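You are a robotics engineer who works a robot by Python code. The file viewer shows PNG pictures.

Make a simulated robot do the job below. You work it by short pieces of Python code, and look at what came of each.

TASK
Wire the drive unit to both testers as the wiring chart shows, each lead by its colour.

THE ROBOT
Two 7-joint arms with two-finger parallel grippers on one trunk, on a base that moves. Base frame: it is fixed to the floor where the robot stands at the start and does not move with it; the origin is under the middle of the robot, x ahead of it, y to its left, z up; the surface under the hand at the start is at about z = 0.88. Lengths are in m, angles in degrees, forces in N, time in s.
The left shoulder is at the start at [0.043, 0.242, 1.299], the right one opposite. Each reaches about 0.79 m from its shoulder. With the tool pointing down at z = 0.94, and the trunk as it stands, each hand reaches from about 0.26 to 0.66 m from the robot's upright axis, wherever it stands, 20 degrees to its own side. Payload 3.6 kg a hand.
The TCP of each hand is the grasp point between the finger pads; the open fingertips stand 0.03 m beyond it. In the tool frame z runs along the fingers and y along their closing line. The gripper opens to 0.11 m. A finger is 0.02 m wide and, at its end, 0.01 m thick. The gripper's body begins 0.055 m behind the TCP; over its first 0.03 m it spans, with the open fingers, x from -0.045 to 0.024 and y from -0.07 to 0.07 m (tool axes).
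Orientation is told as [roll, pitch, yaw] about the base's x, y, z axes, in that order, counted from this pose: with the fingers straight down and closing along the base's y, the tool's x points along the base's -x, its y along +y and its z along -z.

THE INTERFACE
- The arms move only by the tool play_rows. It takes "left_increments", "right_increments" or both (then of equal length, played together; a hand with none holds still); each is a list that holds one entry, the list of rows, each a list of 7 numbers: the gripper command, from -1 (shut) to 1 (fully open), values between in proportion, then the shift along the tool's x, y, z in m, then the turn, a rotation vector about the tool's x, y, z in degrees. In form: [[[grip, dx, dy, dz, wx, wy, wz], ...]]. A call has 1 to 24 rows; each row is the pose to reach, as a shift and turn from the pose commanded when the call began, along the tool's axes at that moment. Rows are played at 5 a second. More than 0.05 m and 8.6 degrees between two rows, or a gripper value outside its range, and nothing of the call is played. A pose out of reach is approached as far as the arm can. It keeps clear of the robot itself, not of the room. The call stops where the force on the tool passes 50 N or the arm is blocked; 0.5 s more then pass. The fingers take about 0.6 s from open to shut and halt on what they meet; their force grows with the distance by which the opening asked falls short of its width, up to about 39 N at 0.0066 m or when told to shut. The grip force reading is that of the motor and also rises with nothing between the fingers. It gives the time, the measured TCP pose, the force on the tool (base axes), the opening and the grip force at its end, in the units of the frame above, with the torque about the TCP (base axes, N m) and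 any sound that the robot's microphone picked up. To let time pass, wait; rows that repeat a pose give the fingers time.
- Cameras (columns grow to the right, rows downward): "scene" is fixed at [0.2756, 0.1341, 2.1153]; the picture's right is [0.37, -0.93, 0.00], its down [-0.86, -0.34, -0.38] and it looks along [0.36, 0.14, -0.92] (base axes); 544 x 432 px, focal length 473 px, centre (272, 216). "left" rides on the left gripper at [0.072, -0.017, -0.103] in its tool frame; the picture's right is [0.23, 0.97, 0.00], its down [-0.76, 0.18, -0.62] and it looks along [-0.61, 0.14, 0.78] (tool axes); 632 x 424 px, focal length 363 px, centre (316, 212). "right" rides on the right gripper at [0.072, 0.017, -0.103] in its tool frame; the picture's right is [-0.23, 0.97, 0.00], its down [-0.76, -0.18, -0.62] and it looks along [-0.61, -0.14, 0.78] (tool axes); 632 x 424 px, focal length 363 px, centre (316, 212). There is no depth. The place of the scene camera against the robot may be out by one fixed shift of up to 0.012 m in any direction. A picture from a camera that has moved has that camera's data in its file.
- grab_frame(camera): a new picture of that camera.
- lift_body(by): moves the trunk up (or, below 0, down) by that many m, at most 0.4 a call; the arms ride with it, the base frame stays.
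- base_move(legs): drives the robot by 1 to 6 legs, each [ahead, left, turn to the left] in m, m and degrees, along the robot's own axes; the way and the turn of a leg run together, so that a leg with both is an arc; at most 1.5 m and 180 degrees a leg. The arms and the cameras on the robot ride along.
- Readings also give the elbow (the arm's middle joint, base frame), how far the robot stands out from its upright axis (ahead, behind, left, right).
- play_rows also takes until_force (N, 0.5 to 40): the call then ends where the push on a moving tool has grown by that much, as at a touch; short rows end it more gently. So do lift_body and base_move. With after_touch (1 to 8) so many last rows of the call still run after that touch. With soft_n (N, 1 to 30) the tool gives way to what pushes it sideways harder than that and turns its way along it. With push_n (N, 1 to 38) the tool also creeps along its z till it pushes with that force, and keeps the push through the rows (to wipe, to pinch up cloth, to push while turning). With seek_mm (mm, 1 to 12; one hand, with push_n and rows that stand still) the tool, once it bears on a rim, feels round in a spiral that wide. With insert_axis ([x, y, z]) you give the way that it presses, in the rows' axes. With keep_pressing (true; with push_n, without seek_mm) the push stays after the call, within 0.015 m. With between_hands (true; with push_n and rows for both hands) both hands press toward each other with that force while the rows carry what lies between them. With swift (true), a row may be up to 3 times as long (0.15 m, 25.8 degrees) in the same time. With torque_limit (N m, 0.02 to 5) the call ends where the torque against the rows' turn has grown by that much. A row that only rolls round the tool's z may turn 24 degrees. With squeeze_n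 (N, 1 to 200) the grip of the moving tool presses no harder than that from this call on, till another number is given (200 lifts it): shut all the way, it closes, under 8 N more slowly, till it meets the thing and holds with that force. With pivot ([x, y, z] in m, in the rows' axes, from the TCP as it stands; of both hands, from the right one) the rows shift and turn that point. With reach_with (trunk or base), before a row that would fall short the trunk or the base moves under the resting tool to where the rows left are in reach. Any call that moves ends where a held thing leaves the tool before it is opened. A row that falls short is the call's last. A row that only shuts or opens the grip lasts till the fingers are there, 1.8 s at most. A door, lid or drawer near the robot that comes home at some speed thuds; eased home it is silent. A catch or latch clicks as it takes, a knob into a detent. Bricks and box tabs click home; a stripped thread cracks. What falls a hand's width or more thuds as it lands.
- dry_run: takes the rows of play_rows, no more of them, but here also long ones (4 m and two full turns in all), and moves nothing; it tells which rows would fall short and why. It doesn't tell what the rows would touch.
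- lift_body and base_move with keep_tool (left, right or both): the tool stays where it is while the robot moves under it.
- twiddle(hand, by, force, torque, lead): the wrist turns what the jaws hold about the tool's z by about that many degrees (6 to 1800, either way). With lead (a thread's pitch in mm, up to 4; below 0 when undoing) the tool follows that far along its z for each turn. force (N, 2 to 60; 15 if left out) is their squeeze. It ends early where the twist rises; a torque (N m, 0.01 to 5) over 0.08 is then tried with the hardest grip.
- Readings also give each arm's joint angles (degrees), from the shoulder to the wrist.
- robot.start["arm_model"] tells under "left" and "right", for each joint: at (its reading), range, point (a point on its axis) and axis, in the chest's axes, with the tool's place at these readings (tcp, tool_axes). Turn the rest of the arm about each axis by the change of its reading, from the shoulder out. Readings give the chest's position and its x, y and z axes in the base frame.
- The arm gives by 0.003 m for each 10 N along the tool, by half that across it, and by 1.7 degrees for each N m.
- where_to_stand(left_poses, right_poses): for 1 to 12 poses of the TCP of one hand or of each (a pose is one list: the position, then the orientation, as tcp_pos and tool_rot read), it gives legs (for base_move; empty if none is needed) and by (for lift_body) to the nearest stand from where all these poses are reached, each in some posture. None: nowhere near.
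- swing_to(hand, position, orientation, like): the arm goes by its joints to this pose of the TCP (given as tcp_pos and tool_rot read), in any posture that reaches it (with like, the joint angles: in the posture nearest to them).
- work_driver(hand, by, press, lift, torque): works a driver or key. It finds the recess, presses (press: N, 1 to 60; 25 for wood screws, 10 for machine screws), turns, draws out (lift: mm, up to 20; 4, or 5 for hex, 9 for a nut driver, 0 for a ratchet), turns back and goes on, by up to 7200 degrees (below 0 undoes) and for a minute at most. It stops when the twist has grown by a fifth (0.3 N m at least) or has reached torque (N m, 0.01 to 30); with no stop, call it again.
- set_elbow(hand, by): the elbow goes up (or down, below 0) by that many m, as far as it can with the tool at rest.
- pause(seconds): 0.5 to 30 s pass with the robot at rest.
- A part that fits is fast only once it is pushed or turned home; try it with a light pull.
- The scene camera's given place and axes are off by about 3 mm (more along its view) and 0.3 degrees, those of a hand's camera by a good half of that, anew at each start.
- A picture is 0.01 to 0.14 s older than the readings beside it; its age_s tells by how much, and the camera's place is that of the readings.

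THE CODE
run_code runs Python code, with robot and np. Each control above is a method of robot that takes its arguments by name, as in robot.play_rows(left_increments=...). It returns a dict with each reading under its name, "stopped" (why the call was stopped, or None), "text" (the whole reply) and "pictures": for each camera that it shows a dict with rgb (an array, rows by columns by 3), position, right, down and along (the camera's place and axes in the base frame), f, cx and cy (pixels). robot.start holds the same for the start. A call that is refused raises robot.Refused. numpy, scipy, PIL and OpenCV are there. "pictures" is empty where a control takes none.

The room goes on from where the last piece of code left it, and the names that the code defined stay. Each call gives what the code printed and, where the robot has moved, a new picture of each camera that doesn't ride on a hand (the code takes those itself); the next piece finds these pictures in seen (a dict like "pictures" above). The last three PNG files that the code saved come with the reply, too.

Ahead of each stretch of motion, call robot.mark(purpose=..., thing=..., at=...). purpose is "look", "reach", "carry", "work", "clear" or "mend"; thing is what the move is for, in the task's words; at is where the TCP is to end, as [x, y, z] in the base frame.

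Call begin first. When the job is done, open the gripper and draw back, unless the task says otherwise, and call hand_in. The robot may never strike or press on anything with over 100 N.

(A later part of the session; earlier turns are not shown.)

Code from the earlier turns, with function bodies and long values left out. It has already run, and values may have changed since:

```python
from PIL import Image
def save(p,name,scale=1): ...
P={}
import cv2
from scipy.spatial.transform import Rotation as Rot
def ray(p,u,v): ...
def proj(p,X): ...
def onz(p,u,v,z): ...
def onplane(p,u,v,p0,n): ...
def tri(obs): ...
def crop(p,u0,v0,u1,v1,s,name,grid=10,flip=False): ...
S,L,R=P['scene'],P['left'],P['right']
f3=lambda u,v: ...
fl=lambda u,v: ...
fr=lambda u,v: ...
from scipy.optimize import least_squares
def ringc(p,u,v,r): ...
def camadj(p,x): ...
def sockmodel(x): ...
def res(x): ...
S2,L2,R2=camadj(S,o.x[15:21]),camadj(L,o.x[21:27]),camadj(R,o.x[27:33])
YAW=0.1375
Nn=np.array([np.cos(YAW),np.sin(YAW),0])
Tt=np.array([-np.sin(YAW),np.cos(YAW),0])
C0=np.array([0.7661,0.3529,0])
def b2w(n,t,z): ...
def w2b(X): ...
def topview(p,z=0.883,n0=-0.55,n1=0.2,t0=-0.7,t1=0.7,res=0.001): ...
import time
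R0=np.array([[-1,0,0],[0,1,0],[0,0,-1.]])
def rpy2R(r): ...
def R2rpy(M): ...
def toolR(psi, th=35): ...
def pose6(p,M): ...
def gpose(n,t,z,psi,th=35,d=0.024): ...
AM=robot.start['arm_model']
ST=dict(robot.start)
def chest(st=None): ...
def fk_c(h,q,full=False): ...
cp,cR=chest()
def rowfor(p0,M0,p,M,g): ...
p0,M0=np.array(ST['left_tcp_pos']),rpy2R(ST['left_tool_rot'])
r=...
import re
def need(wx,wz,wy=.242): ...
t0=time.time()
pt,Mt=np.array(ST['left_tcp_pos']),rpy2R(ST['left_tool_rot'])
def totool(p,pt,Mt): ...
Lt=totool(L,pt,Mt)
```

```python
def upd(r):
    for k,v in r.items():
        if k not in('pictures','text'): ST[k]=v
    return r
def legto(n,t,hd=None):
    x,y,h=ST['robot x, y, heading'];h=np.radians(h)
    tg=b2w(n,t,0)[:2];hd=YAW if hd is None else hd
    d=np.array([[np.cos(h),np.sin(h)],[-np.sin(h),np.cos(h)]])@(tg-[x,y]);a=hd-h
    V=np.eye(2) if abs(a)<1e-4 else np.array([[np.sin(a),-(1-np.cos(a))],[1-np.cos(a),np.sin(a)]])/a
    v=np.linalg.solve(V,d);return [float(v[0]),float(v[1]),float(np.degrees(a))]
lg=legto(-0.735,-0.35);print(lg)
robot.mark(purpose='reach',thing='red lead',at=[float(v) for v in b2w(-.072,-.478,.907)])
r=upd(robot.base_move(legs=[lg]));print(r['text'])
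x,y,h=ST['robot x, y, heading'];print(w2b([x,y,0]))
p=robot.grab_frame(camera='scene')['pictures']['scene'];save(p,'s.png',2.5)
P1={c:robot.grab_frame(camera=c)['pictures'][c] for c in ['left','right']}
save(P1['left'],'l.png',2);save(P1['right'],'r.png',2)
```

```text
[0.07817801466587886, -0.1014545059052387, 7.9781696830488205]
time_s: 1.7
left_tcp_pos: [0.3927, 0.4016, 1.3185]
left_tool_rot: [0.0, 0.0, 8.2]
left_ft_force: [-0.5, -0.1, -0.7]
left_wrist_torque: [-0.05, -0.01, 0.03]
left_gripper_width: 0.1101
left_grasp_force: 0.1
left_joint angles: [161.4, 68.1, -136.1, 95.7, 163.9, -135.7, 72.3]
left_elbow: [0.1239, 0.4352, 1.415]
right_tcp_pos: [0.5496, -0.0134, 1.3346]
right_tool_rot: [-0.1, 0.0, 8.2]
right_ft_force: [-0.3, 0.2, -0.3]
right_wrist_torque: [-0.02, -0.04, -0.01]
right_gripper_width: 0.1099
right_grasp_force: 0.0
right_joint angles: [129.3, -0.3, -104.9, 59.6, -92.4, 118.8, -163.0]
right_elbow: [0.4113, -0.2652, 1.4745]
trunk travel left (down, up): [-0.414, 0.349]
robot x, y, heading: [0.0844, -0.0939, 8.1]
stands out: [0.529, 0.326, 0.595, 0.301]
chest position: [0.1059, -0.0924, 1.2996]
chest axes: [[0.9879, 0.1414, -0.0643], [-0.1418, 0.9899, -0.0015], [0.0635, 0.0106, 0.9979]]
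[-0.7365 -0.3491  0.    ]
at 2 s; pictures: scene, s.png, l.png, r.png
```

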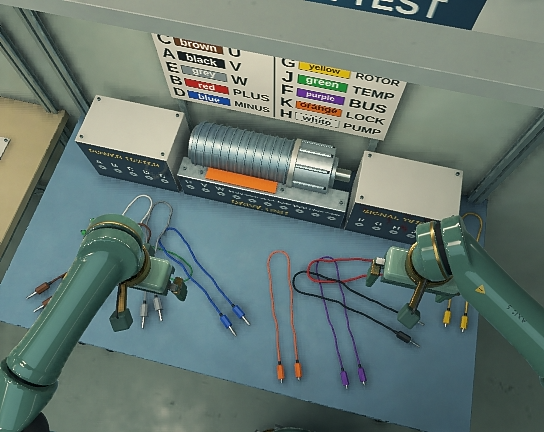

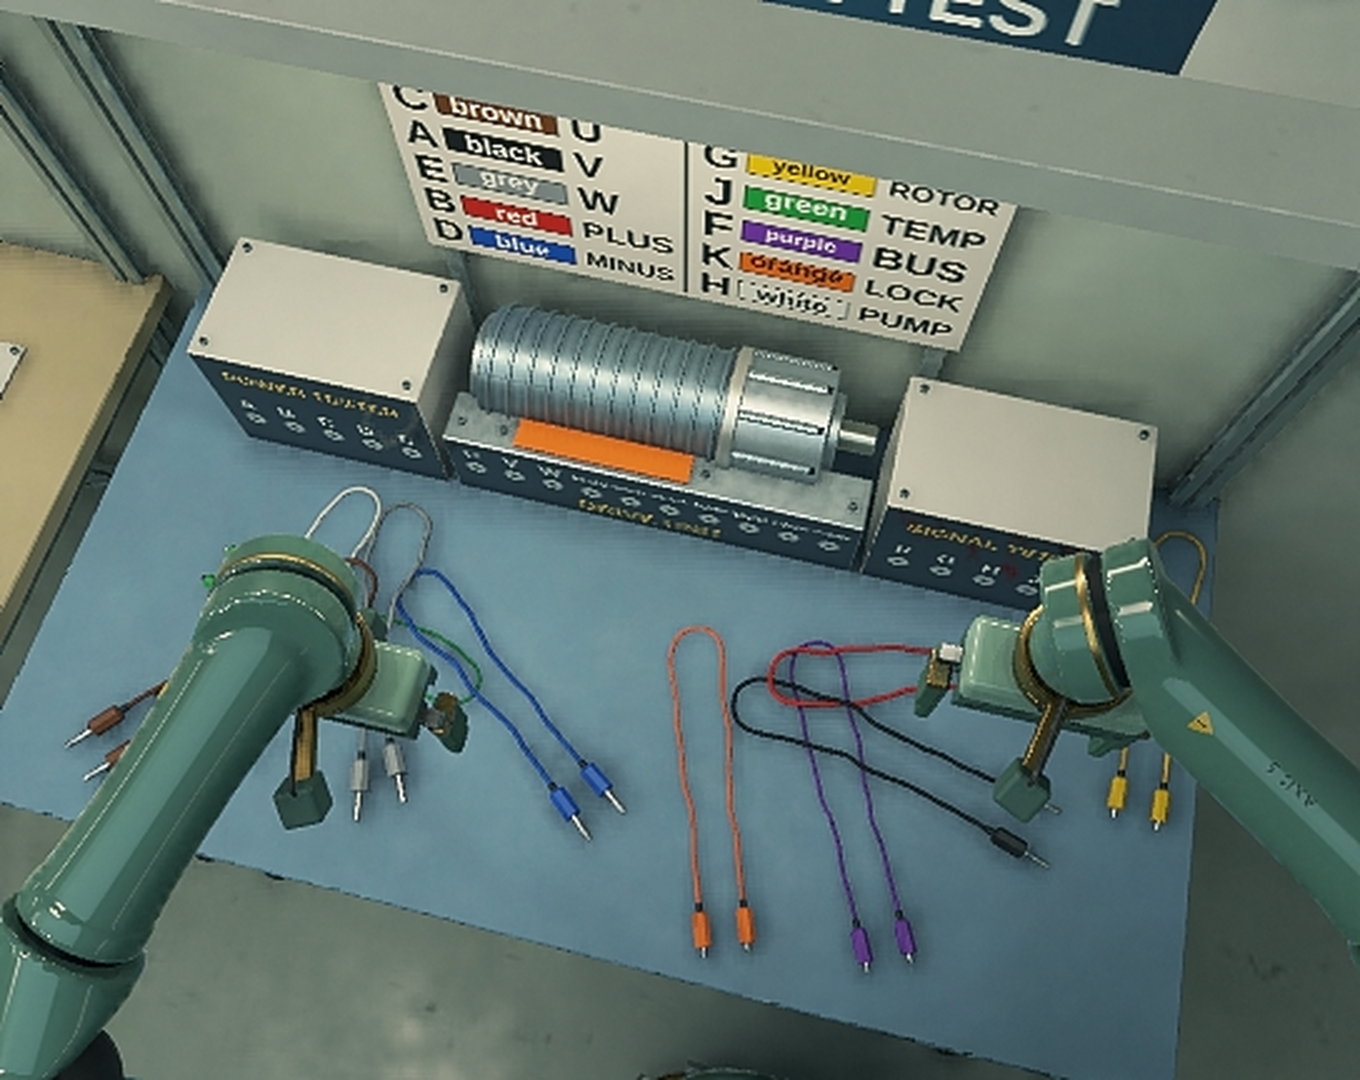

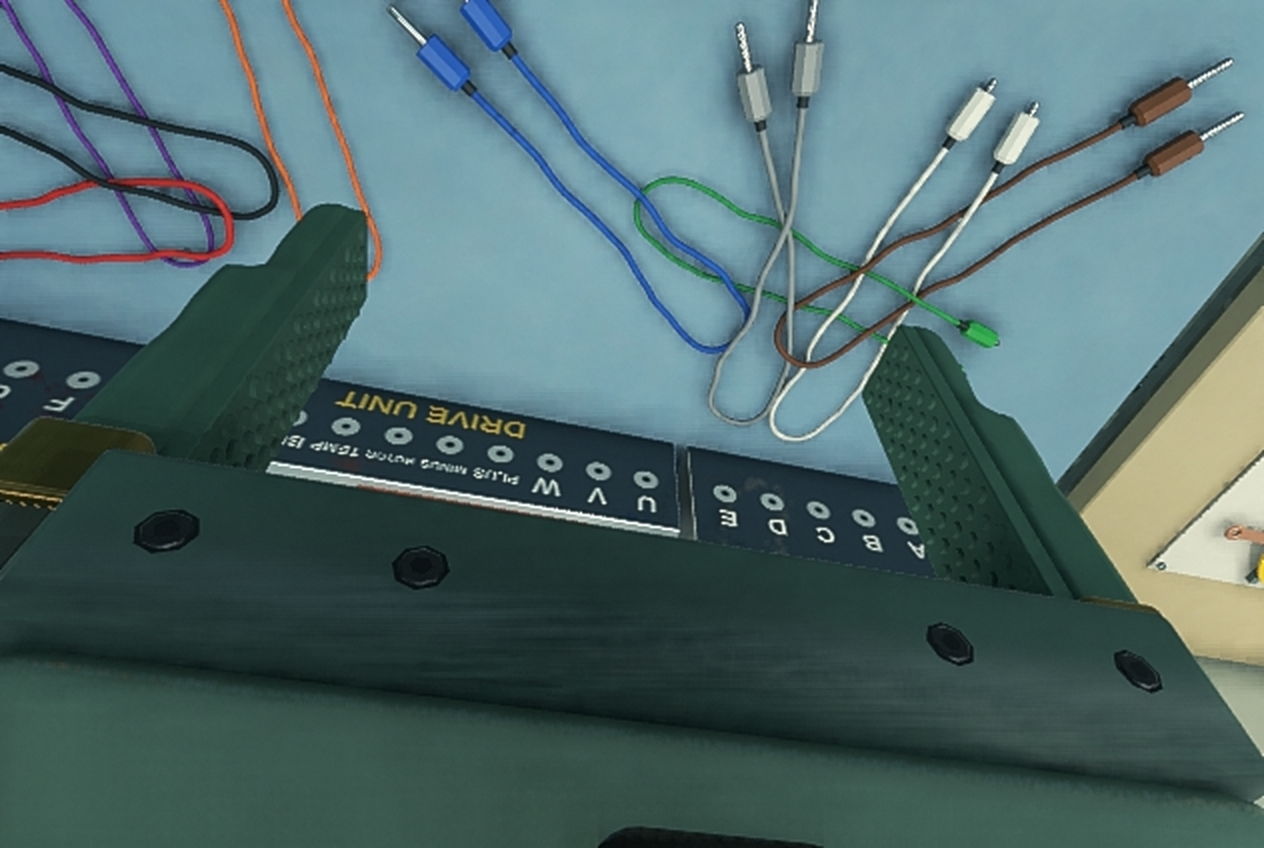

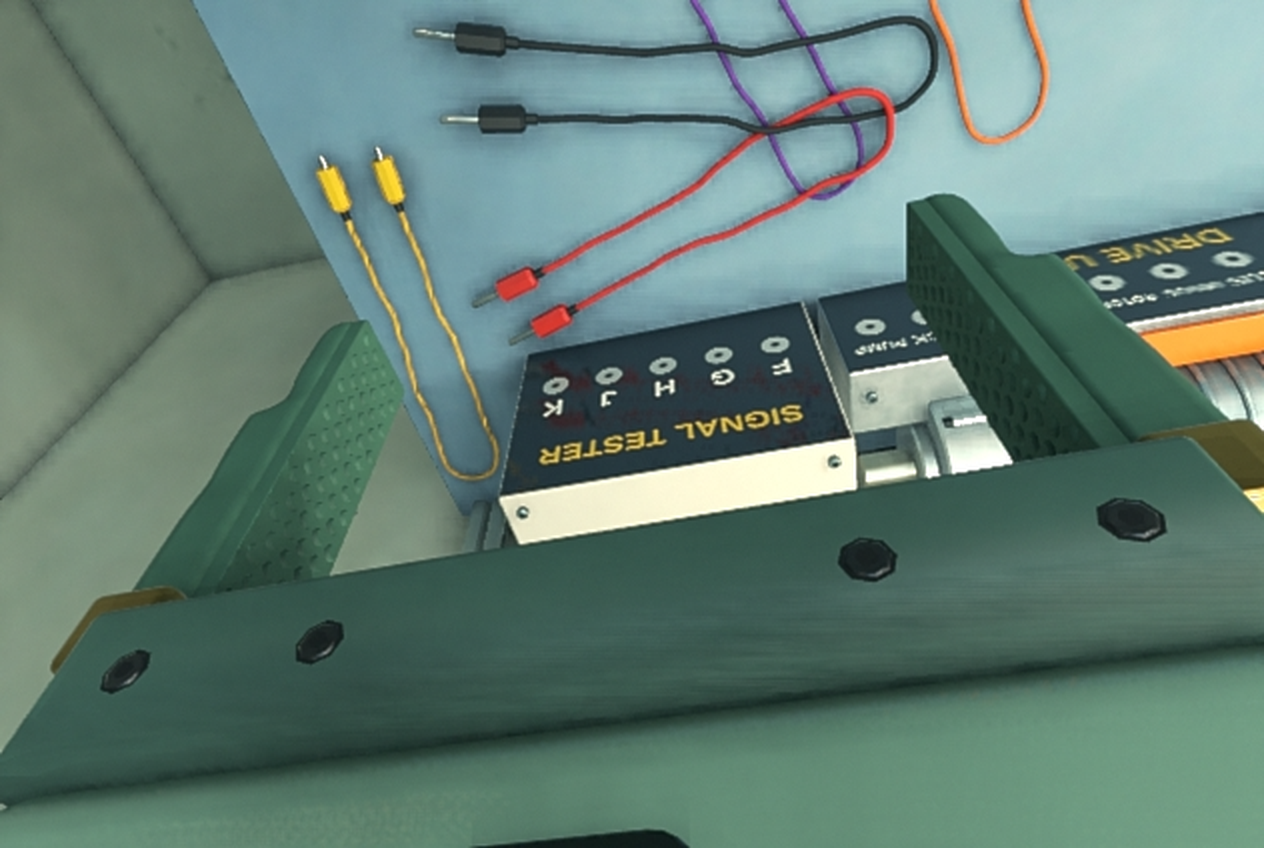

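```python
Rp=P1['right']
print('wall',[w2b(onz(Rp,u/2,v/2,0)) for u,v in [(212,280),(30,70),(325,260)]])
print('base',[w2b(onz(S2,740/2.5,1066/2.5,z)) for z in (.1,.3,.9,1.3)])
robot.mark(purpose='reach',thing='red lead',at=[float(v) for v in b2w(-.072,-.478,.907)])
r=upd(robot.lift_body(by=-0.17));print(r['text'])
cp,cR=chest()
for h in ['left','right']:
    p,M=fk_c(h,ST[h+'_joint angles']);print(cp+cR@p-ST[h+'_tcp_pos'],R2rpy(cR@M),'shoulder',w2b(cp+cR@np.array(AM[h]['point'][1])))
p=robot.grab_frame(camera='scene')['pictures']['scene'];save(p,'s.png',2.5)
P2={c:robot.grab_frame(camera=c)['pictures'][c] for c in ['left','right']}
save(P2['left'],'l.png',2);save(P2['right'],'r.png',2)
```

```text
wall [array([ 0.1833, -1.3817, -0.    ]), array([-0.2693, -1.4621, -0.    ]), array([ 0.195 , -1.1176,  0.    ])]
base [array([-0.5325, -0.2612,  0.1   ]), array([-0.5305, -0.2507,  0.3   ]), array([-0.5244, -0.2192,  0.9   ]), array([-0.5203, -0.1982,  1.3   ])]
time_s: 4.3
left_tcp_pos: [0.4335, 0.4064, 1.1123]
left_tool_rot: [-0.1, 6.2, 8.2]
left_ft_force: [0.5, 0.1, -0.3]
left_wrist_torque: [0.01, -0.03, 0.0]
left_gripper_width: 0.1101
left_grasp_force: 0.1
left_joint angles: [169.7, 67.7, -143.3, 97.6, 164.1, -133.5, 70.4]
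left_elbow: [0.1732, 0.444, 1.2448]
right_tcp_pos: [0.5497, -0.016, 1.1642]
right_tool_rot: [0.0, -0.1, 8.1]
right_ft_force: [-0.6, -0.3, 0.6]
right_wrist_torque: [-0.01, 0.0, 0.0]
right_gripper_width: 0.1099
right_grasp_force: 0.0
right_joint angles: [139.6, 5.0, -100.5, 74.5, -90.5, 115.7, -151.1]
right_elbow: [0.4599, -0.2857, 1.3156]
trunk travel left (down, up): [-0.244, 0.519]
robot x, y, heading: [0.0842, -0.0938, 8.0]
stands out: [0.529, 0.326, 0.595, 0.307]
chest position: [0.1557, -0.0876, 1.1311]
chest axes: [[0.9696, 0.1383, -0.202], [-0.1413, 0.99, -0.0001], [0.2, 0.0287, 0.9794]]
the left hand was carried 0.04 m aside
[-0.0011 -0.0006  0.0009] [0.0258 6.3303 8.0775] shoulder [-0.647  -0.1112  1.1275]
[ 0.0005 -0.0006  0.0016] [ 0.0425 -0.0841  8.1115] shoulder [-0.6449 -0.5946  1.1274]
at 4 s; pictures: scene, s.png, l.png, r.png
```

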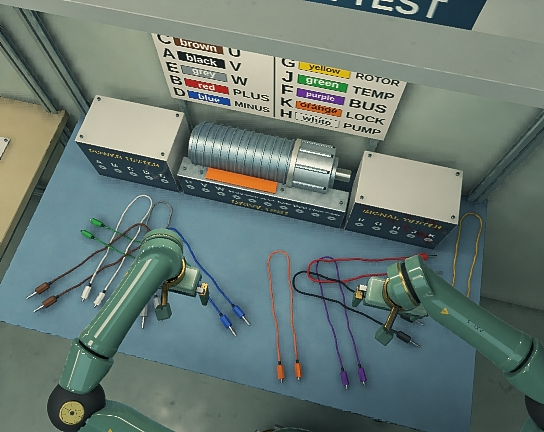

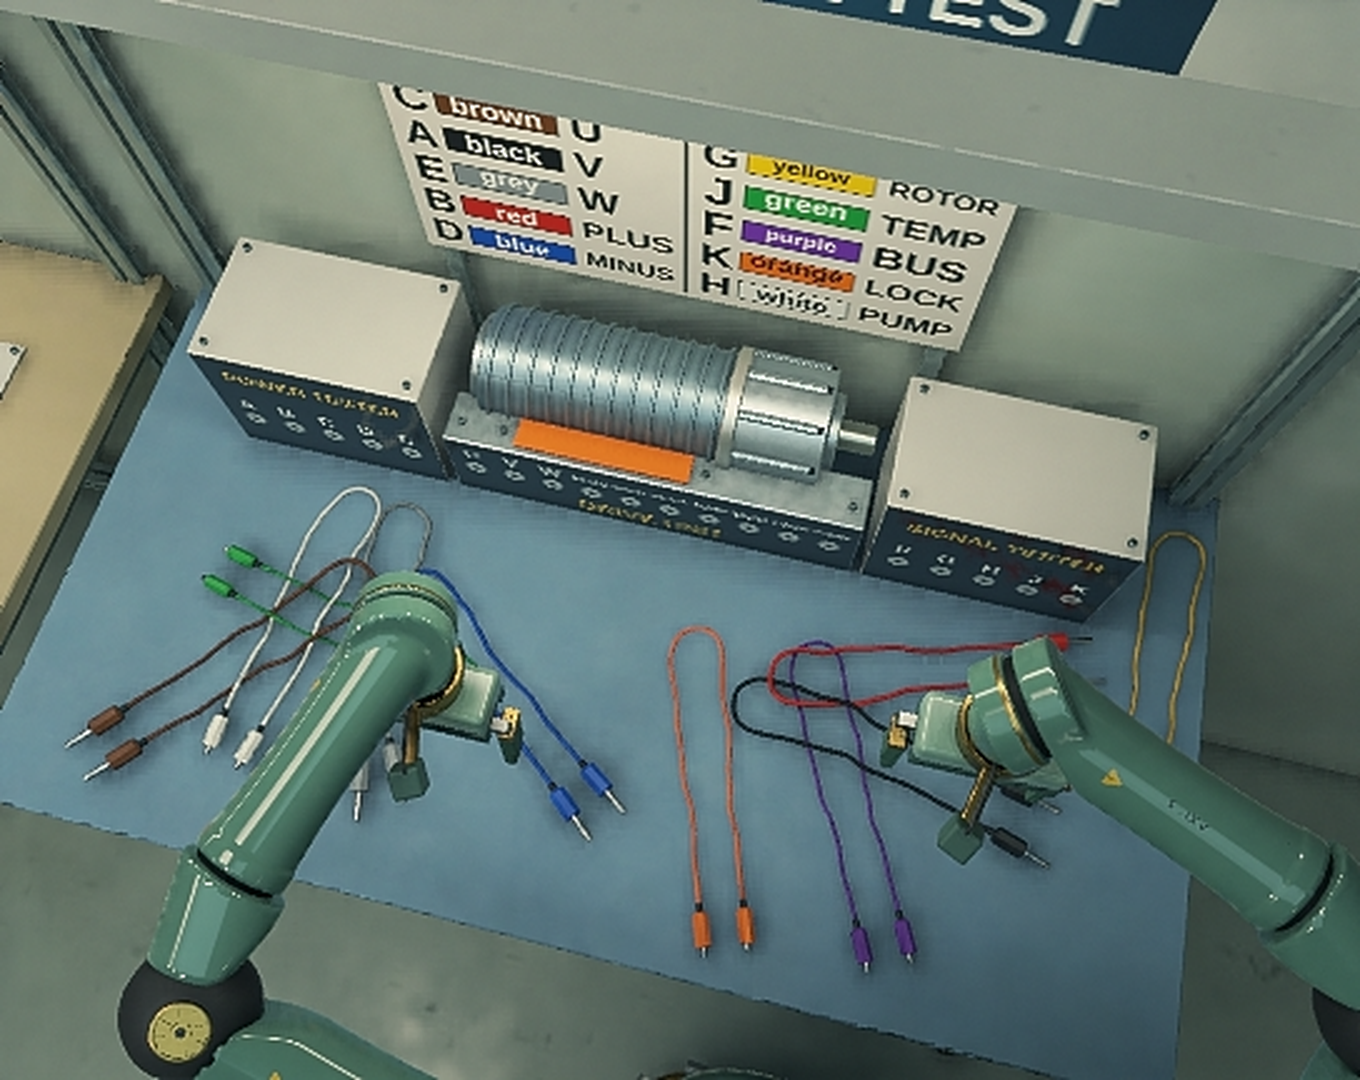

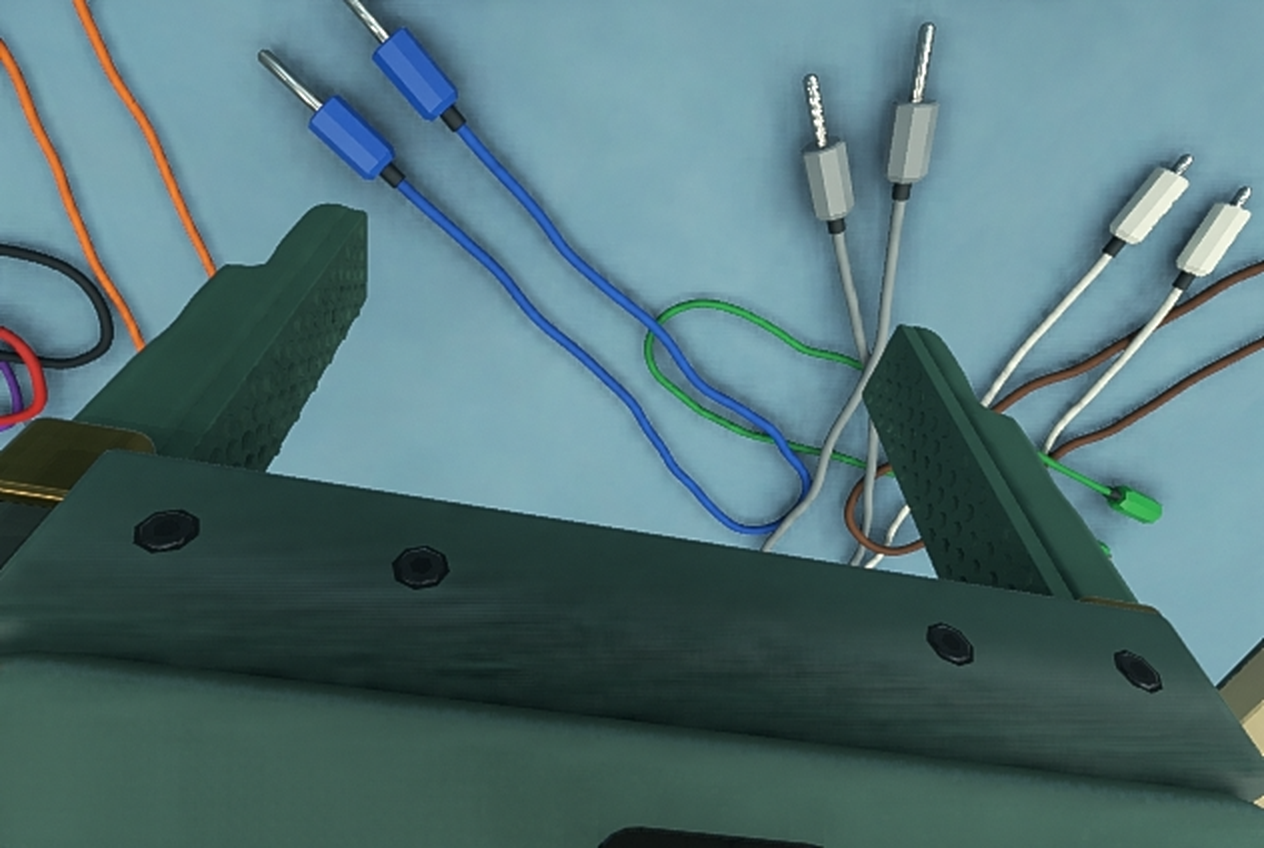

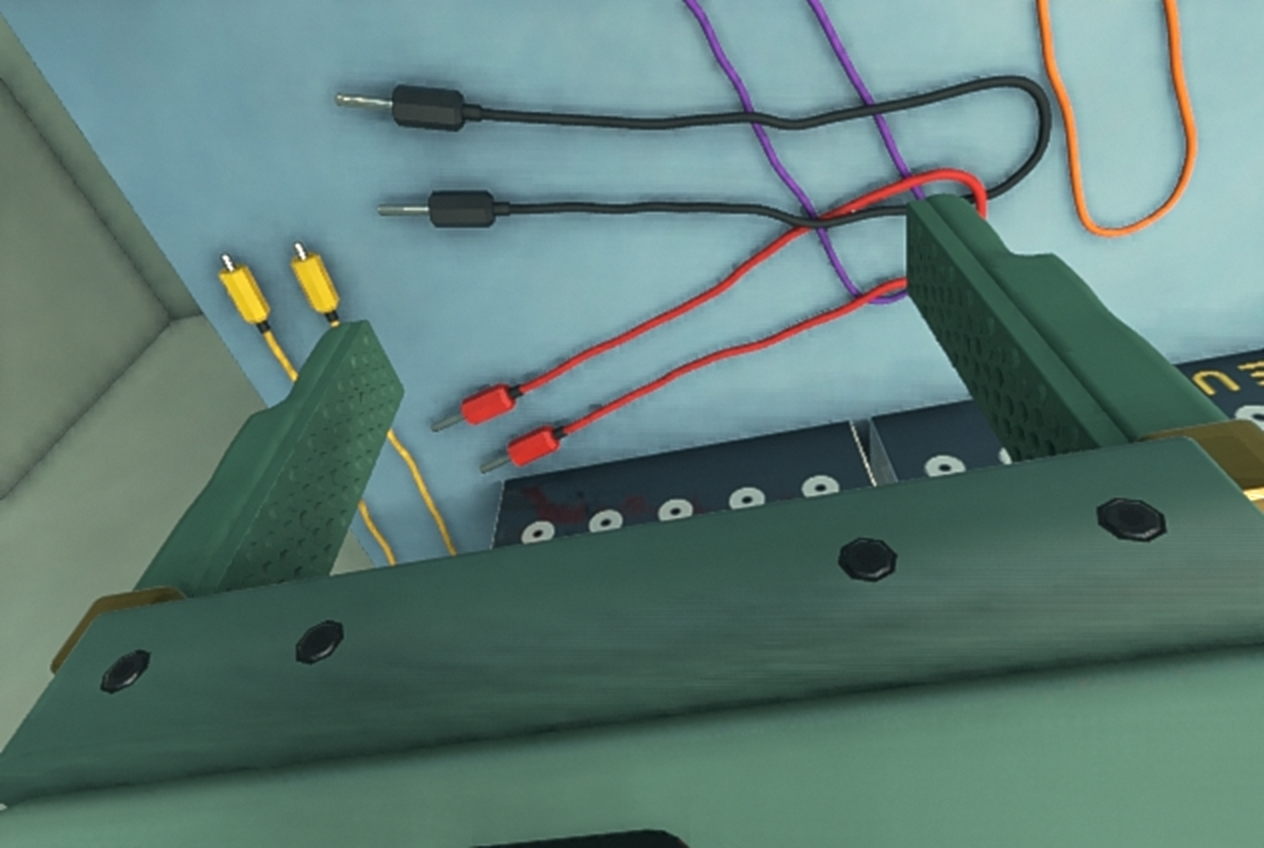

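```python
def ikstep(h,q,pc,Mc,extra=None,it=60,w=None):
    q=np.array(q,float)
    for _ in range(it):
        p,M,pts,axs=fk_c(h,q,True)
        e=np.r_[pc-p,Rot.from_matrix(Mc@M.T).as_rotvec()*.2]
        J=np.vstack([np.cross(axs,p-pts).T,axs.T*.2])
        if extra is not None:
            i,v=extra;e=np.r_[e,np.radians(v-q[i])*.2];J=np.vstack([J,np.eye(7)[i]*.2])
        if np.linalg.norm(e)<1e-5:break
        dq=J.T@np.linalg.solve(J@J.T+1e-5*np.eye(len(e)),e)
        s=np.abs(dq).max()
        if s>.3:dq*=.3/s
        q+=np.degrees(dq)
    return q,np.linalg.norm(e)
def wrap(a): return (np.array(a)+180)%360-180
def margin(h,q):
    rg=np.array(AM[h]['range']);return np.minimum(q-rg[:,0],rg[:,1]-q)
def tochest(p,M,dt=0,st=None):
    cp,cR=chest(st);return cR.T@(p-cp-Tt*dt),cR.T@M
def sols(h,p,M,dt=0,q3s=(-130,-100,-70,-40,-10)):
    pc,Mc=tochest(p,M,dt);out=[]
    cp,cR=chest()
    for q3 in q3s:
        found=[]
        for s6 in (60,-60):
            for q5 in (-100,20,120):
                q,e=ikstep(h,[80,25,q3,55,q5,s6,0],pc,Mc,(2,q3));q=wrap(q)
                if e<1e-4 and margin(h,q)[:4].min()>0 and not any(np.abs(q-f).max()<1 for f in found): found.append(q)
        for q in found:
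            el=cp+cR@fk_c(h,q,True)[2][3]+Tt*dt
            out.append((q,w2b(el)))
    return out
def show(lab,h,g,dt=0,**k):
    print(lab,h)
    for q,el in sorted(sols(h,*g,dt,**k),key=lambda a:(a[0][5]>0,a[0][2])): print('   ',np.round(q).astype(int),'mar',int(margin(h,q).min()),'elbow',np.round(el,2))
show('ins TEMP','left',gpose(-.03,-.066,.938,0))
show('red1','left',gpose(-.072,-.478,.887,-75))
show('black','left',gpose(-.203,-.446,.887,-105))
show('orange','left',gpose(-.413,-.155,.887,-162))
show('ins J','right',gpose(-.03,-.41,.938,0))
show('red2','right',gpose(-.1,-.36,.887,-65))
show('black','right',gpose(-.255,-.443,.887,-105))
show('purple','right',gpose(-.374,-.354,.887,-158))
show('yellow','right',gpose(-.18,-.545,.887,180))
```

```text
ins TEMP left
    [ 124   37 -130   80   98  -48   62] mar 16 elbow [-0.4   0.06  1.21]
    [ 106   43 -100   80   89  -67   63] mar 46 elbow [-0.4   0.08  1.14]
    [ 88  42 -70  80  81 -83  62] mar 63 elbow [-0.4   0.08  1.08]
    [  72   33  -40   80   71 -100   57] mar 55 elbow [-0.4   0.04  1.01]
    [  62   14  -10   80   54 -115   45] mar 37 elbow [-0.39 -0.04  0.96]
    [ 124   37 -130   80 -107   48 -143] mar 16 elbow [-0.4   0.06  1.21]
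    [ 106   43 -100   80 -128   67 -153] mar 18 elbow [-0.4   0.08  1.14]
    [  88   42  -70   80 -147   83 -166] mar 5 elbow [-0.4   0.08  1.08]
    [  72   33  -40   80 -170  100  176] mar -6 elbow [-0.4   0.04  1.01]
    [ 62  14 -10  80 158 115 149] mar 5 elbow [-0.39 -0.04  0.96]
red1 left
    [ 102  -17 -130   20  174  -62  -38] mar -9 elbow [-0.36 -0.22  1.11]
    [  97  -15 -100   20  141  -67  -31] mar 8 elbow [-0.35 -0.22  1.1 ]
    [ 91 -15 -70  20 111 -74 -27] mar 7 elbow [-0.36 -0.22  1.08]
    [ 87 -19 -40  20  83 -81 -26] mar 4 elbow [-0.36 -0.23  1.07]
    [ 102  -17 -130   20  -40   62  109] mar 5 elbow [-0.36 -0.22  1.11]
    [  97  -15 -100   20  -76   67  113] mar 8 elbow [-0.35 -0.22  1.1 ]
    [  91  -15  -70   20 -110   74  112] mar 7 elbow [-0.36 -0.22  1.08]
    [  87  -19  -40   20 -143   81  108] mar 4 elbow [-0.36 -0.23  1.07]
black left
    [ 117    0 -130   69  175  -51  -62] mar -10 elbow [-0.34 -0.13  1.19]
    [ 100    8 -100   69  139  -66  -37] mar 25 elbow [-0.33 -0.09  1.11]
    [ 82   7 -70  69 118 -89 -23] mar 29 elbow [-0.35 -0.1   1.03]
    [  66   -4  -40   69  102 -117  -15] mar 18 elbow [-0.38 -0.15  0.97]
    [  57  -23  -10   69   86 -144  -12] mar 0 elbow [-0.42 -0.24  0.95]
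    [ 117    0 -130   69  -32   51   91] mar 16 elbow [-0.34 -0.13  1.19]
    [ 100    8 -100   69  -78   66  107] mar 31 elbow [-0.33 -0.09  1.11]
    [  82    7  -70   69 -115   89  104] mar 29 elbow [-0.35 -0.1   1.03]
    [  66   -4  -40   69 -156  117   87] mar 7 elbow [-0.38 -0.15  0.97]
    [ 57 -23 -10  69 151 144  53] mar 0 elbow [-0.42 -0.24  0.95]
orange left
    [ 123   47 -130  119  154  -85  -87] mar 10 elbow [-0.43  0.1   1.19]
    [  99   54 -100  119  151 -104  -69] mar 13 elbow [-0.44  0.13  1.11]
    [  75   53  -70  119  154 -125  -51] mar 9 elbow [-0.46  0.12  1.04]
    [  52   42  -40  119 -169 -179    0] mar -15 elbow [-0.47  0.08  0.95]
    [ 123   47 -130  119  -75   85   44] mar 16 elbow [-0.43  0.1   1.19]
    [  99   54 -100  119  -95  104   46] mar 25 elbow [-0.44  0.13  1.11]
    [  75   53  -70  119 -114  125   41] mar 25 elbow [-0.46  0.12  1.04]
    [  52   42  -40  119 -168  179    2] mar -15 elbow [-0.47  0.08  0.95]
ins J right
    [ 122    5 -130   70  103  -55   85] mar 17 elbow [-0.35 -0.6   1.22]
    [ 106   13 -100   70   87  -77   87] mar 35 elbow [-0.33 -0.63  1.15]
    [ 88  11 -70  70  72 -97  84] mar 34 elbow [-0.34 -0.63  1.07]
    [  73    0  -40   70   53 -110   73] mar 23 elbow [-0.36 -0.58  1.  ]
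    [  65  -18  -10   70   23 -111   51] mar 5 elbow [-0.39 -0.49  0.97]
    [ 122    5 -130   70 -106   55 -124] mar 16 elbow [-0.35 -0.6   1.22]
    [ 106   13 -100   70 -137   77 -136] mar 27 elbow [-0.33 -0.63  1.15]
    [  88   11  -70   70 -166   97 -155] mar -2 elbow [-0.34 -0.63  1.07]
    [  73    0  -40   70  161  110 -179] mar -6 elbow [-0.36 -0.58  1.  ]
    [ 65 -18 -10  70 130 111 159] mar 5 elbow [-0.39 -0.49  0.97]
red2 right
black right
    [ 120   -5 -130   77  153 -112 -151] mar 10 elbow [-0.35 -0.54  1.21]
    [ 100    4 -100   77  154 -153 -117] mar 9 elbow [-0.33 -0.59  1.11]
    [ 120   -5 -130   77  -99  112  -44] mar 16 elbow [-0.35 -0.54  1.21]
    [ 100    4 -100   77 -155  153  -66] mar 9 elbow [-0.33 -0.59  1.11]
purple right
    [ 123   -7 -130   84  177  -94 -112] mar -12 elbow [-0.35 -0.53  1.22]
    [ 100    4 -100   84  161 -122  -79] mar 2 elbow [-0.33 -0.58  1.11]
    [ 123   -7 -130   84  -59   94   12] mar 15 elbow [-0.35 -0.53  1.22]
    [ 100    4 -100   84 -103  122   17] mar 26 elbow [-0.33 -0.58  1.11]
yellow right
    [ 105    7 -130   32 -171 -136 -111] mar -7 elbow [-0.33 -0.61  1.13]
    [  98   10 -100   32  173 -151  -94] mar -8 elbow [-0.33 -0.62  1.1 ]
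    [ 105    7 -130   31  -94  136  -33] mar 16 elbow [-0.33 -0.61  1.13]
    [  98   10 -100   31 -132  151  -40] mar 13 elbow [-0.33 -0.62  1.1 ]
at 4 s; pictures: none, as the robot has not moved
```

```python
LOG=[]
def snap(c,keep=True):
    r=robot.grab_frame(camera=c);p=dict(r['pictures'][c]);p['cam']=c
    if c!='scene':
        p['tp']=np.array(ST[c+'_tcp_pos']);p['tM']=rpy2R(ST[c+'_tool_rot']);p['w']=ST[c+'_gripper_width']
    if keep:LOG.append(p)
    return p
r=robot.grab_frame(camera='left');print(r.keys(),r['text'])
st0=robot.start
for c in ['left','right']:
    for p,tp,tr in [(P[c],st0[c+'_tcp_pos'],st0[c+'_tool_rot']),(P2[c],ST[c+'_tcp_pos'],ST[c+'_tool_rot'])]:
        q=totool(p,np.array(tp),rpy2R(tr));print(c,q['position'],q['right'],q['along'])
def multi(items,name,cols=None):
    ims=[]
    for p,u0,v0,u1,v1,s in items:
        crop(p,u0,v0,u1,v1,s,'/tmp/_c.png',grid=5);ims.append(np.array(Image.open('/tmp/_c.png')))
    cols=cols or len(ims)
    H=max(a.shape[0] for a in ims);W=max(a.shape[1] for a in ims)
    out=np.zeros((H*((len(ims)+cols-1)//cols),W*cols,3),np.uint8)
    for i,a in enumerate(ims): out[(i//cols)*H:(i//cols)*H+a.shape[0],(i%cols)*W:(i%cols)*W+a.shape[1]]=a
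    Image.fromarray(out).save(name)
multi([(P2['left'],150,95,200,160,12),(P['left'],420,150,470,215,12)],'a.png')
multi([(P1['right'],160,150,210,215,12),(P1['right'],440,90,490,155,12)],'b.png')
multi([(P2['left'],120,0,240,105,7),(P2['left'],385,5,480,125,7),(P2['left'],540,65,632,155,7),(P2['right'],100,30,260,170,5)],'c.png',2)
```

```text
dict_keys(['stopped', 'text', 'taken', 'pictures']) taken
left [ 0.073  -0.0159 -0.1042] [0.2283 0.9736 0.0006] [-0.6067  0.1417  0.7822]
left [ 0.0738 -0.0187 -0.1036] [0.2256 0.9742 0.0005] [-0.6075  0.1403  0.7817]
right [ 0.0713  0.0167 -0.1035] [-0.2273  0.9739 -0.0008] [-0.6065 -0.1409  0.7825]
right [ 0.0706  0.0179 -0.1054] [-0.2285  0.9735 -0.0009] [-0.6063 -0.1415  0.7826]
at 4 s; pictures: b.png, _c.png, c.png
```

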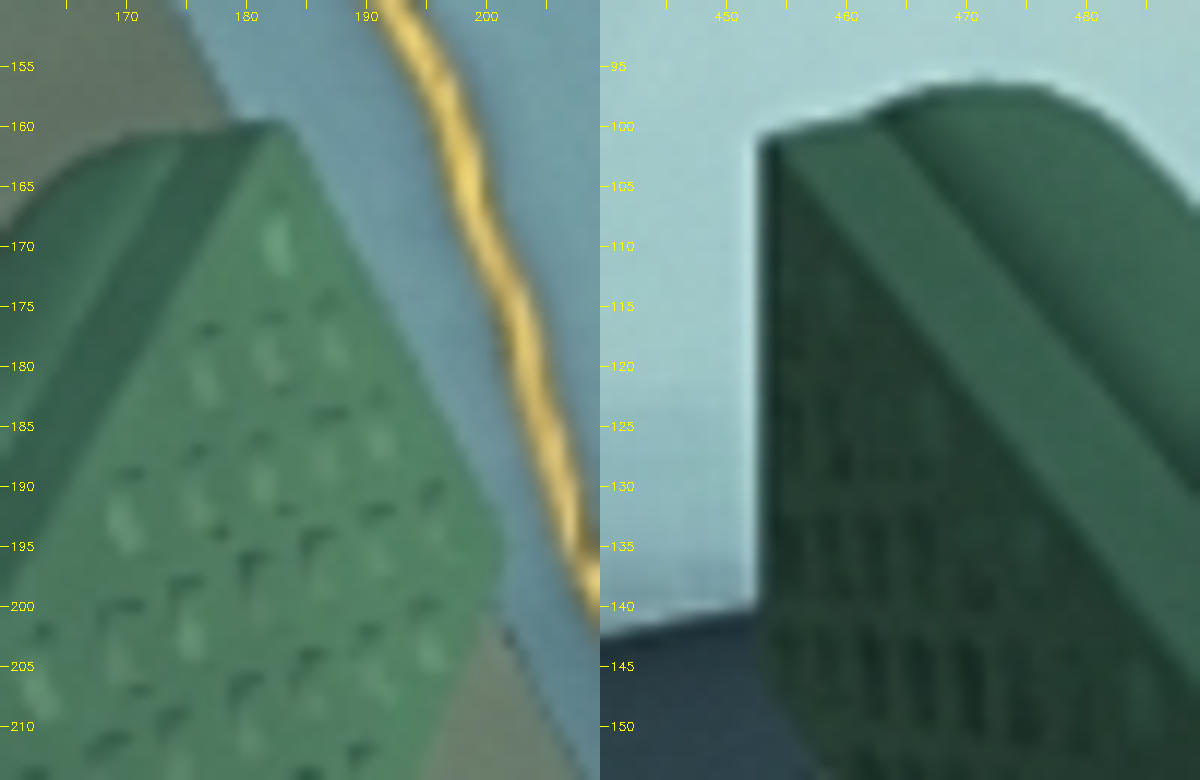

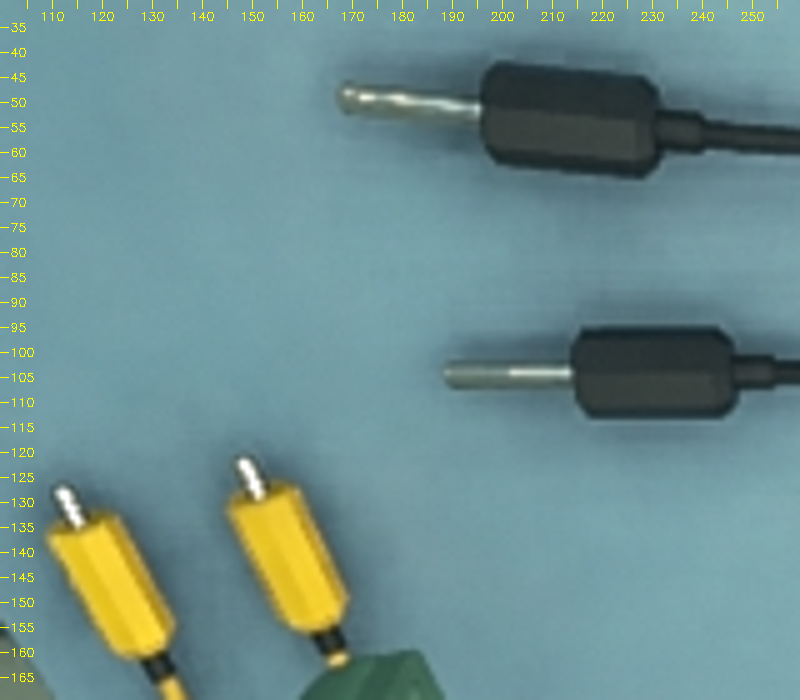

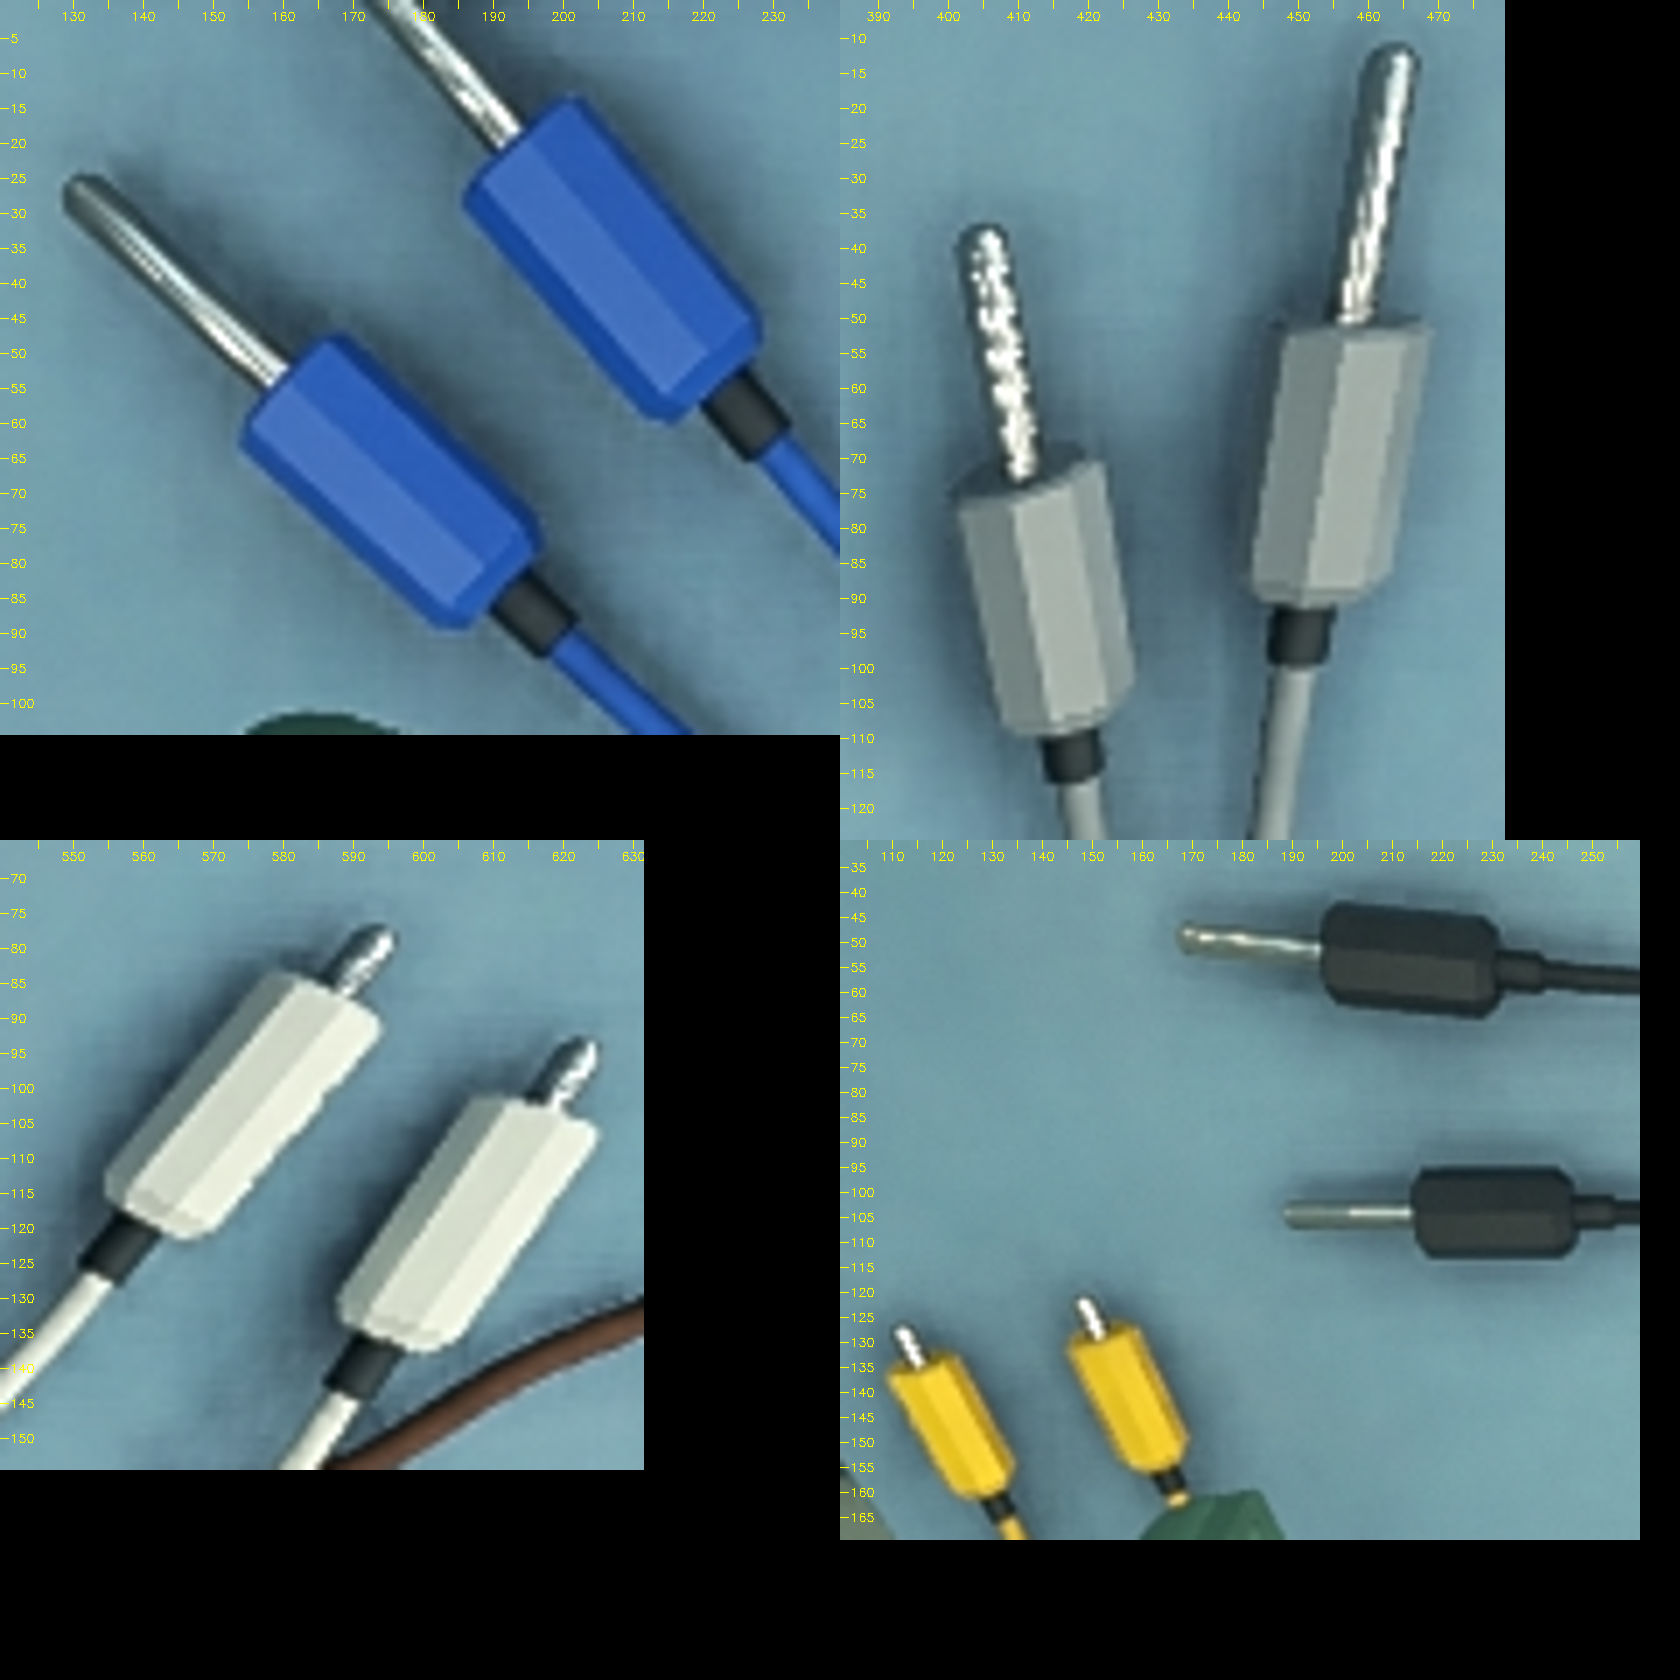

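```python
from scipy.spatial import ConvexHull
from scipy.ndimage import map_coordinates, gaussian_filter
def multi(items,name,cols=None,grid=10):
    ims=[]
    for it in items:
        if isinstance(it,np.ndarray): ims.append(it);continue
        p,u0,v0,u1,v1,s=it
        a=np.array(Image.fromarray(p['rgb']).crop((u0,v0,u1,v1)).resize(((u1-u0)*s,(v1-v0)*s),Image.BICUBIC))
        if grid:
            for u in range((u0//grid+1)*grid,u1,grid):
                x=int((u-u0)*s); cv2.line(a,(x,0),(x,8),(255,255,0),1); cv2.putText(a,str(u),(x-12,20),0,0.4,(255,255,0),1)
            for v in range((v0//grid+1)*grid,v1,grid):
                y=int((v-v0)*s); cv2.line(a,(0,y),(8,y),(255,255,0),1); cv2.putText(a,str(v),(10,y+4),0,0.4,(255,255,0),1)
        ims.append(a)
    cols=cols or len(ims)
    H=max(a.shape[0] for a in ims);W=max(a.shape[1] for a in ims)
    out=np.zeros((H*((len(ims)+cols-1)//cols),W*cols,3),np.uint8)
    for i,a in enumerate(ims): out[(i//cols)*H:(i//cols)*H+a.shape[0],(i%cols)*W:(i%cols)*W+a.shape[1]]=a
    Image.fromarray(out).save(name)
def plugverts(c,A,Rc,Lb,ch=.0015):
    # A columns: axis(pin), left, up
    an=np.radians(np.arange(0,360,60));ring=np.c_[np.zeros(6),np.cos(an),np.sin(an)]
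    V=np.vstack([ring*Rc+[Lb/2,0,0],ring*Rc+[-Lb/2+ch,0,0],ring*(Rc-ch)+[-Lb/2,0,0]])
    return c+V@A.T
def axesof(psi,pitch=0,roll=0): return Rot.from_euler('ZYX',[np.degrees(YAW)+psi,-pitch,roll],degrees=True).as_matrix()
def edgepts(p,V,step=1.5):
    uv=proj(p,V);h=ConvexHull(uv).vertices;out=[]
    for a,b in zip(h,np.roll(h,-1)):
        l=np.linalg.norm(uv[b]-uv[a]);k=int(l/step)
        for s in (np.arange(k)+.5)/max(k,1):
            if min(s,1-s)*l>.7: out.append((a,b,s))
    return out
def findedges(p,V,rng,maskfn=None):
    uv=proj(p,V);img=p['rgb'].astype(float);obs=[]
    off=np.arange(-rng-1,rng+1.01,.25)
    for a,b,s in edgepts(p,V):
        d=uv[b]-uv[a];d/=np.linalg.norm(d);n=np.array([d[1],-d[0]]);x=uv[a]+s*(uv[b]-uv[a])
        if maskfn is not None and not maskfn(x): continue
        pts=x+off[:,None]*n
        if pts[:,0].min()<1 or pts[:,1].min()<1 or pts[:,0].max()>img.shape[1]-1 or pts[:,1].max()>img.shape[0]-1: continue
        pr=np.array([sum(map_coordinates(img[...,k],[pts[:,1]+e*d[1]-.5,pts[:,0]+e*d[0]-.5],order=1) for e in(-.7,0,.7))/3 for k in range(3)]).T
        g3=pr[4:]-pr[:-4];lum=g3.mean(1,keepdims=True)
        g=np.sqrt(((g3-lum)**2).sum(1)*4+3*lum[:,0]**2);o=off[2:-2]
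        gw=g*np.exp(-.5*(o/(rng*.9))**2);i=int(np.argmax(gw))
        j=slice(max(i-3,0),i+4);w=np.clip(g[j]-.6*g[i],0,None)
        if g[i]<8: continue
        obs.append((a,b,x+n*((w*o[j]).sum()/w.sum()),n,min(g[i]/30,1)))
    return obs
def edgeres(p,V,obs):
    uv=proj(p,V);r=[]
    for a,b,x,n,w in obs:
        d=uv[b]-uv[a];d=d/np.linalg.norm(d);r.append(w*((x-uv[a])@np.array([d[1],-d[0]])))
    return r
def fitmodel(ps,vfn,x0,sig,rngs=(4,3,2,1.5),maskfn=None):
    x=np.array(x0,float);sig=np.array(sig,float)
    for rng in rngs:
        obs=[findedges(p,vfn(x),rng,maskfn) for p in ps]
        f=lambda y:np.r_[np.concatenate([edgeres(p,vfn(y),ob) for p,ob in zip(ps,obs)]),(y-x0)/sig*.4]
        o=least_squares(f,x,loss='soft_l1',f_scale=.4,x_scale=sig);x=o.x
    return x,float(np.median(np.abs(o.fun))),[len(ob) for ob in obs]
def overlay(p,c,A,Rc,Lb,Lp,s=6,half=45,extra=()):
    V=plugverts(c,A,Rc,Lb);uv=proj(p,V);m=proj(p,c+A[:,0]*Lp*.3)
    u0,v0=int(m[0]-half),int(m[1]-half)
    a=np.array(Image.fromarray(p['rgb']).crop((u0,v0,u0+2*half,v0+2*half)).resize((2*half*s,2*half*s),Image.BICUBIC))
    f=lambda x:tuple(int(round(v)) for v in (x-[u0,v0])*s-.5)
    h=ConvexHull(uv).vertices
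    for i,j in zip(h,np.roll(h,-1)): cv2.line(a,f(uv[i]),f(uv[j]),(255,0,255),1)
    for i in (1,2): cv2.line(a,f(uv[i]),f(uv[i+6]),(255,0,255),1)
    cv2.line(a,f(proj(p,c+A[:,0]*Lb/2)),f(proj(p,c+A[:,0]*(Lb/2+Lp))),(255,0,0),1)
    for X in extra: cv2.drawMarker(a,f(proj(p,X)),(0,255,0),cv2.MARKER_CROSS,14,1)
    return a
PL={'blue1':(-.293,-.016,-124),'blue2':(-.325,.01,-128),'grey1':(-.322,.196,-150),'grey2':(-.347,.225,-165),'white1':(-.347,.349,171),'white2':(-.34,.39,180),'brown1':(-.383,.474,135),'brown2':(-.355,.508,142),'green1':(-.184,.45,76),'green2':(-.145,.44,78),'orange1':(-.413,-.155,-162),'orange2':(-.398,-.197,-162),'purple1':(-.39,-.314,-158),'purple2':(-.374,-.354,-155),'black1':(-.255,-.443,-107),'black2':(-.203,-.446,-102),'red1':(-.072,-.478,-76),'red2':(-.03,-.46,-73),'yellow1':(-.178,-.545,180),'yellow2':(-.181,-.59,178)}
ims=[]
for k,c in [('blue1','left'),('grey1','left'),('grey2','left'),('white1','left'),('white2','left'),('black1','right'),('black2','right'),('red1','right'),('yellow1','right')]:
    n,t,ps=PL[k]
    vfn=lambda x:plugverts(b2w(x[0],x[1],x[2]),axesof(x[3]),x[4],x[5])
    x,e,nn=fitmodel([P[c],P1[c],P2[c]],vfn,[n,t,.887,ps,.009,.032],[.005,.005,.005,8,.002,.004])
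    print(k,x,e,nn)
    ims.append(overlay(P2[c],b2w(*x[:3]),axesof(x[3]),x[4],x[5],.028 if k[:3] in('blu','gre','bla','red') else .01,5,55))
multi(ims,'a.png',3)
```

```text
blue1 [  -0.2929   -0.0165    0.8878 -124.9656    0.0092    0.0317] 0.3611683082057707 [45, 47, 75]
grey1 [  -0.3225    0.1958    0.8859 -148.3347    0.0091    0.028 ] 0.1562739891170376 [41, 42, 63]
grey2 [  -0.3473    0.2255    0.8838 -164.2949    0.0091    0.0311] 0.2226238852874225 [46, 45, 71]
white1 [ -0.3454   0.3517   0.8809 168.3329   0.0068   0.0337] 0.47736698871060457 [46, 43, 70]
white2 [ -0.3389   0.3919   0.8824 179.6433   0.0063   0.0336] 0.6204913569167636 [42, 41, 64]
black1 [  -0.2568   -0.4425    0.8811 -108.3758    0.01      0.0316] 0.2814494630063334 [39, 47, 65]
black2 [  -0.2039   -0.4445    0.8835 -102.2274    0.0104    0.0318] 0.2119381631564504 [38, 44, 60]
red1 [ -0.0794  -0.4739   0.8946 -76.6424   0.009    0.0282] 0.2490914987386959 [27, 31, 40]
yellow1 [ -0.1768  -0.5487   0.8763 176.9474   0.0085   0.0295] 0.3097130302642283 [31, 35, 47]
at 4 s; pictures: a.png
```

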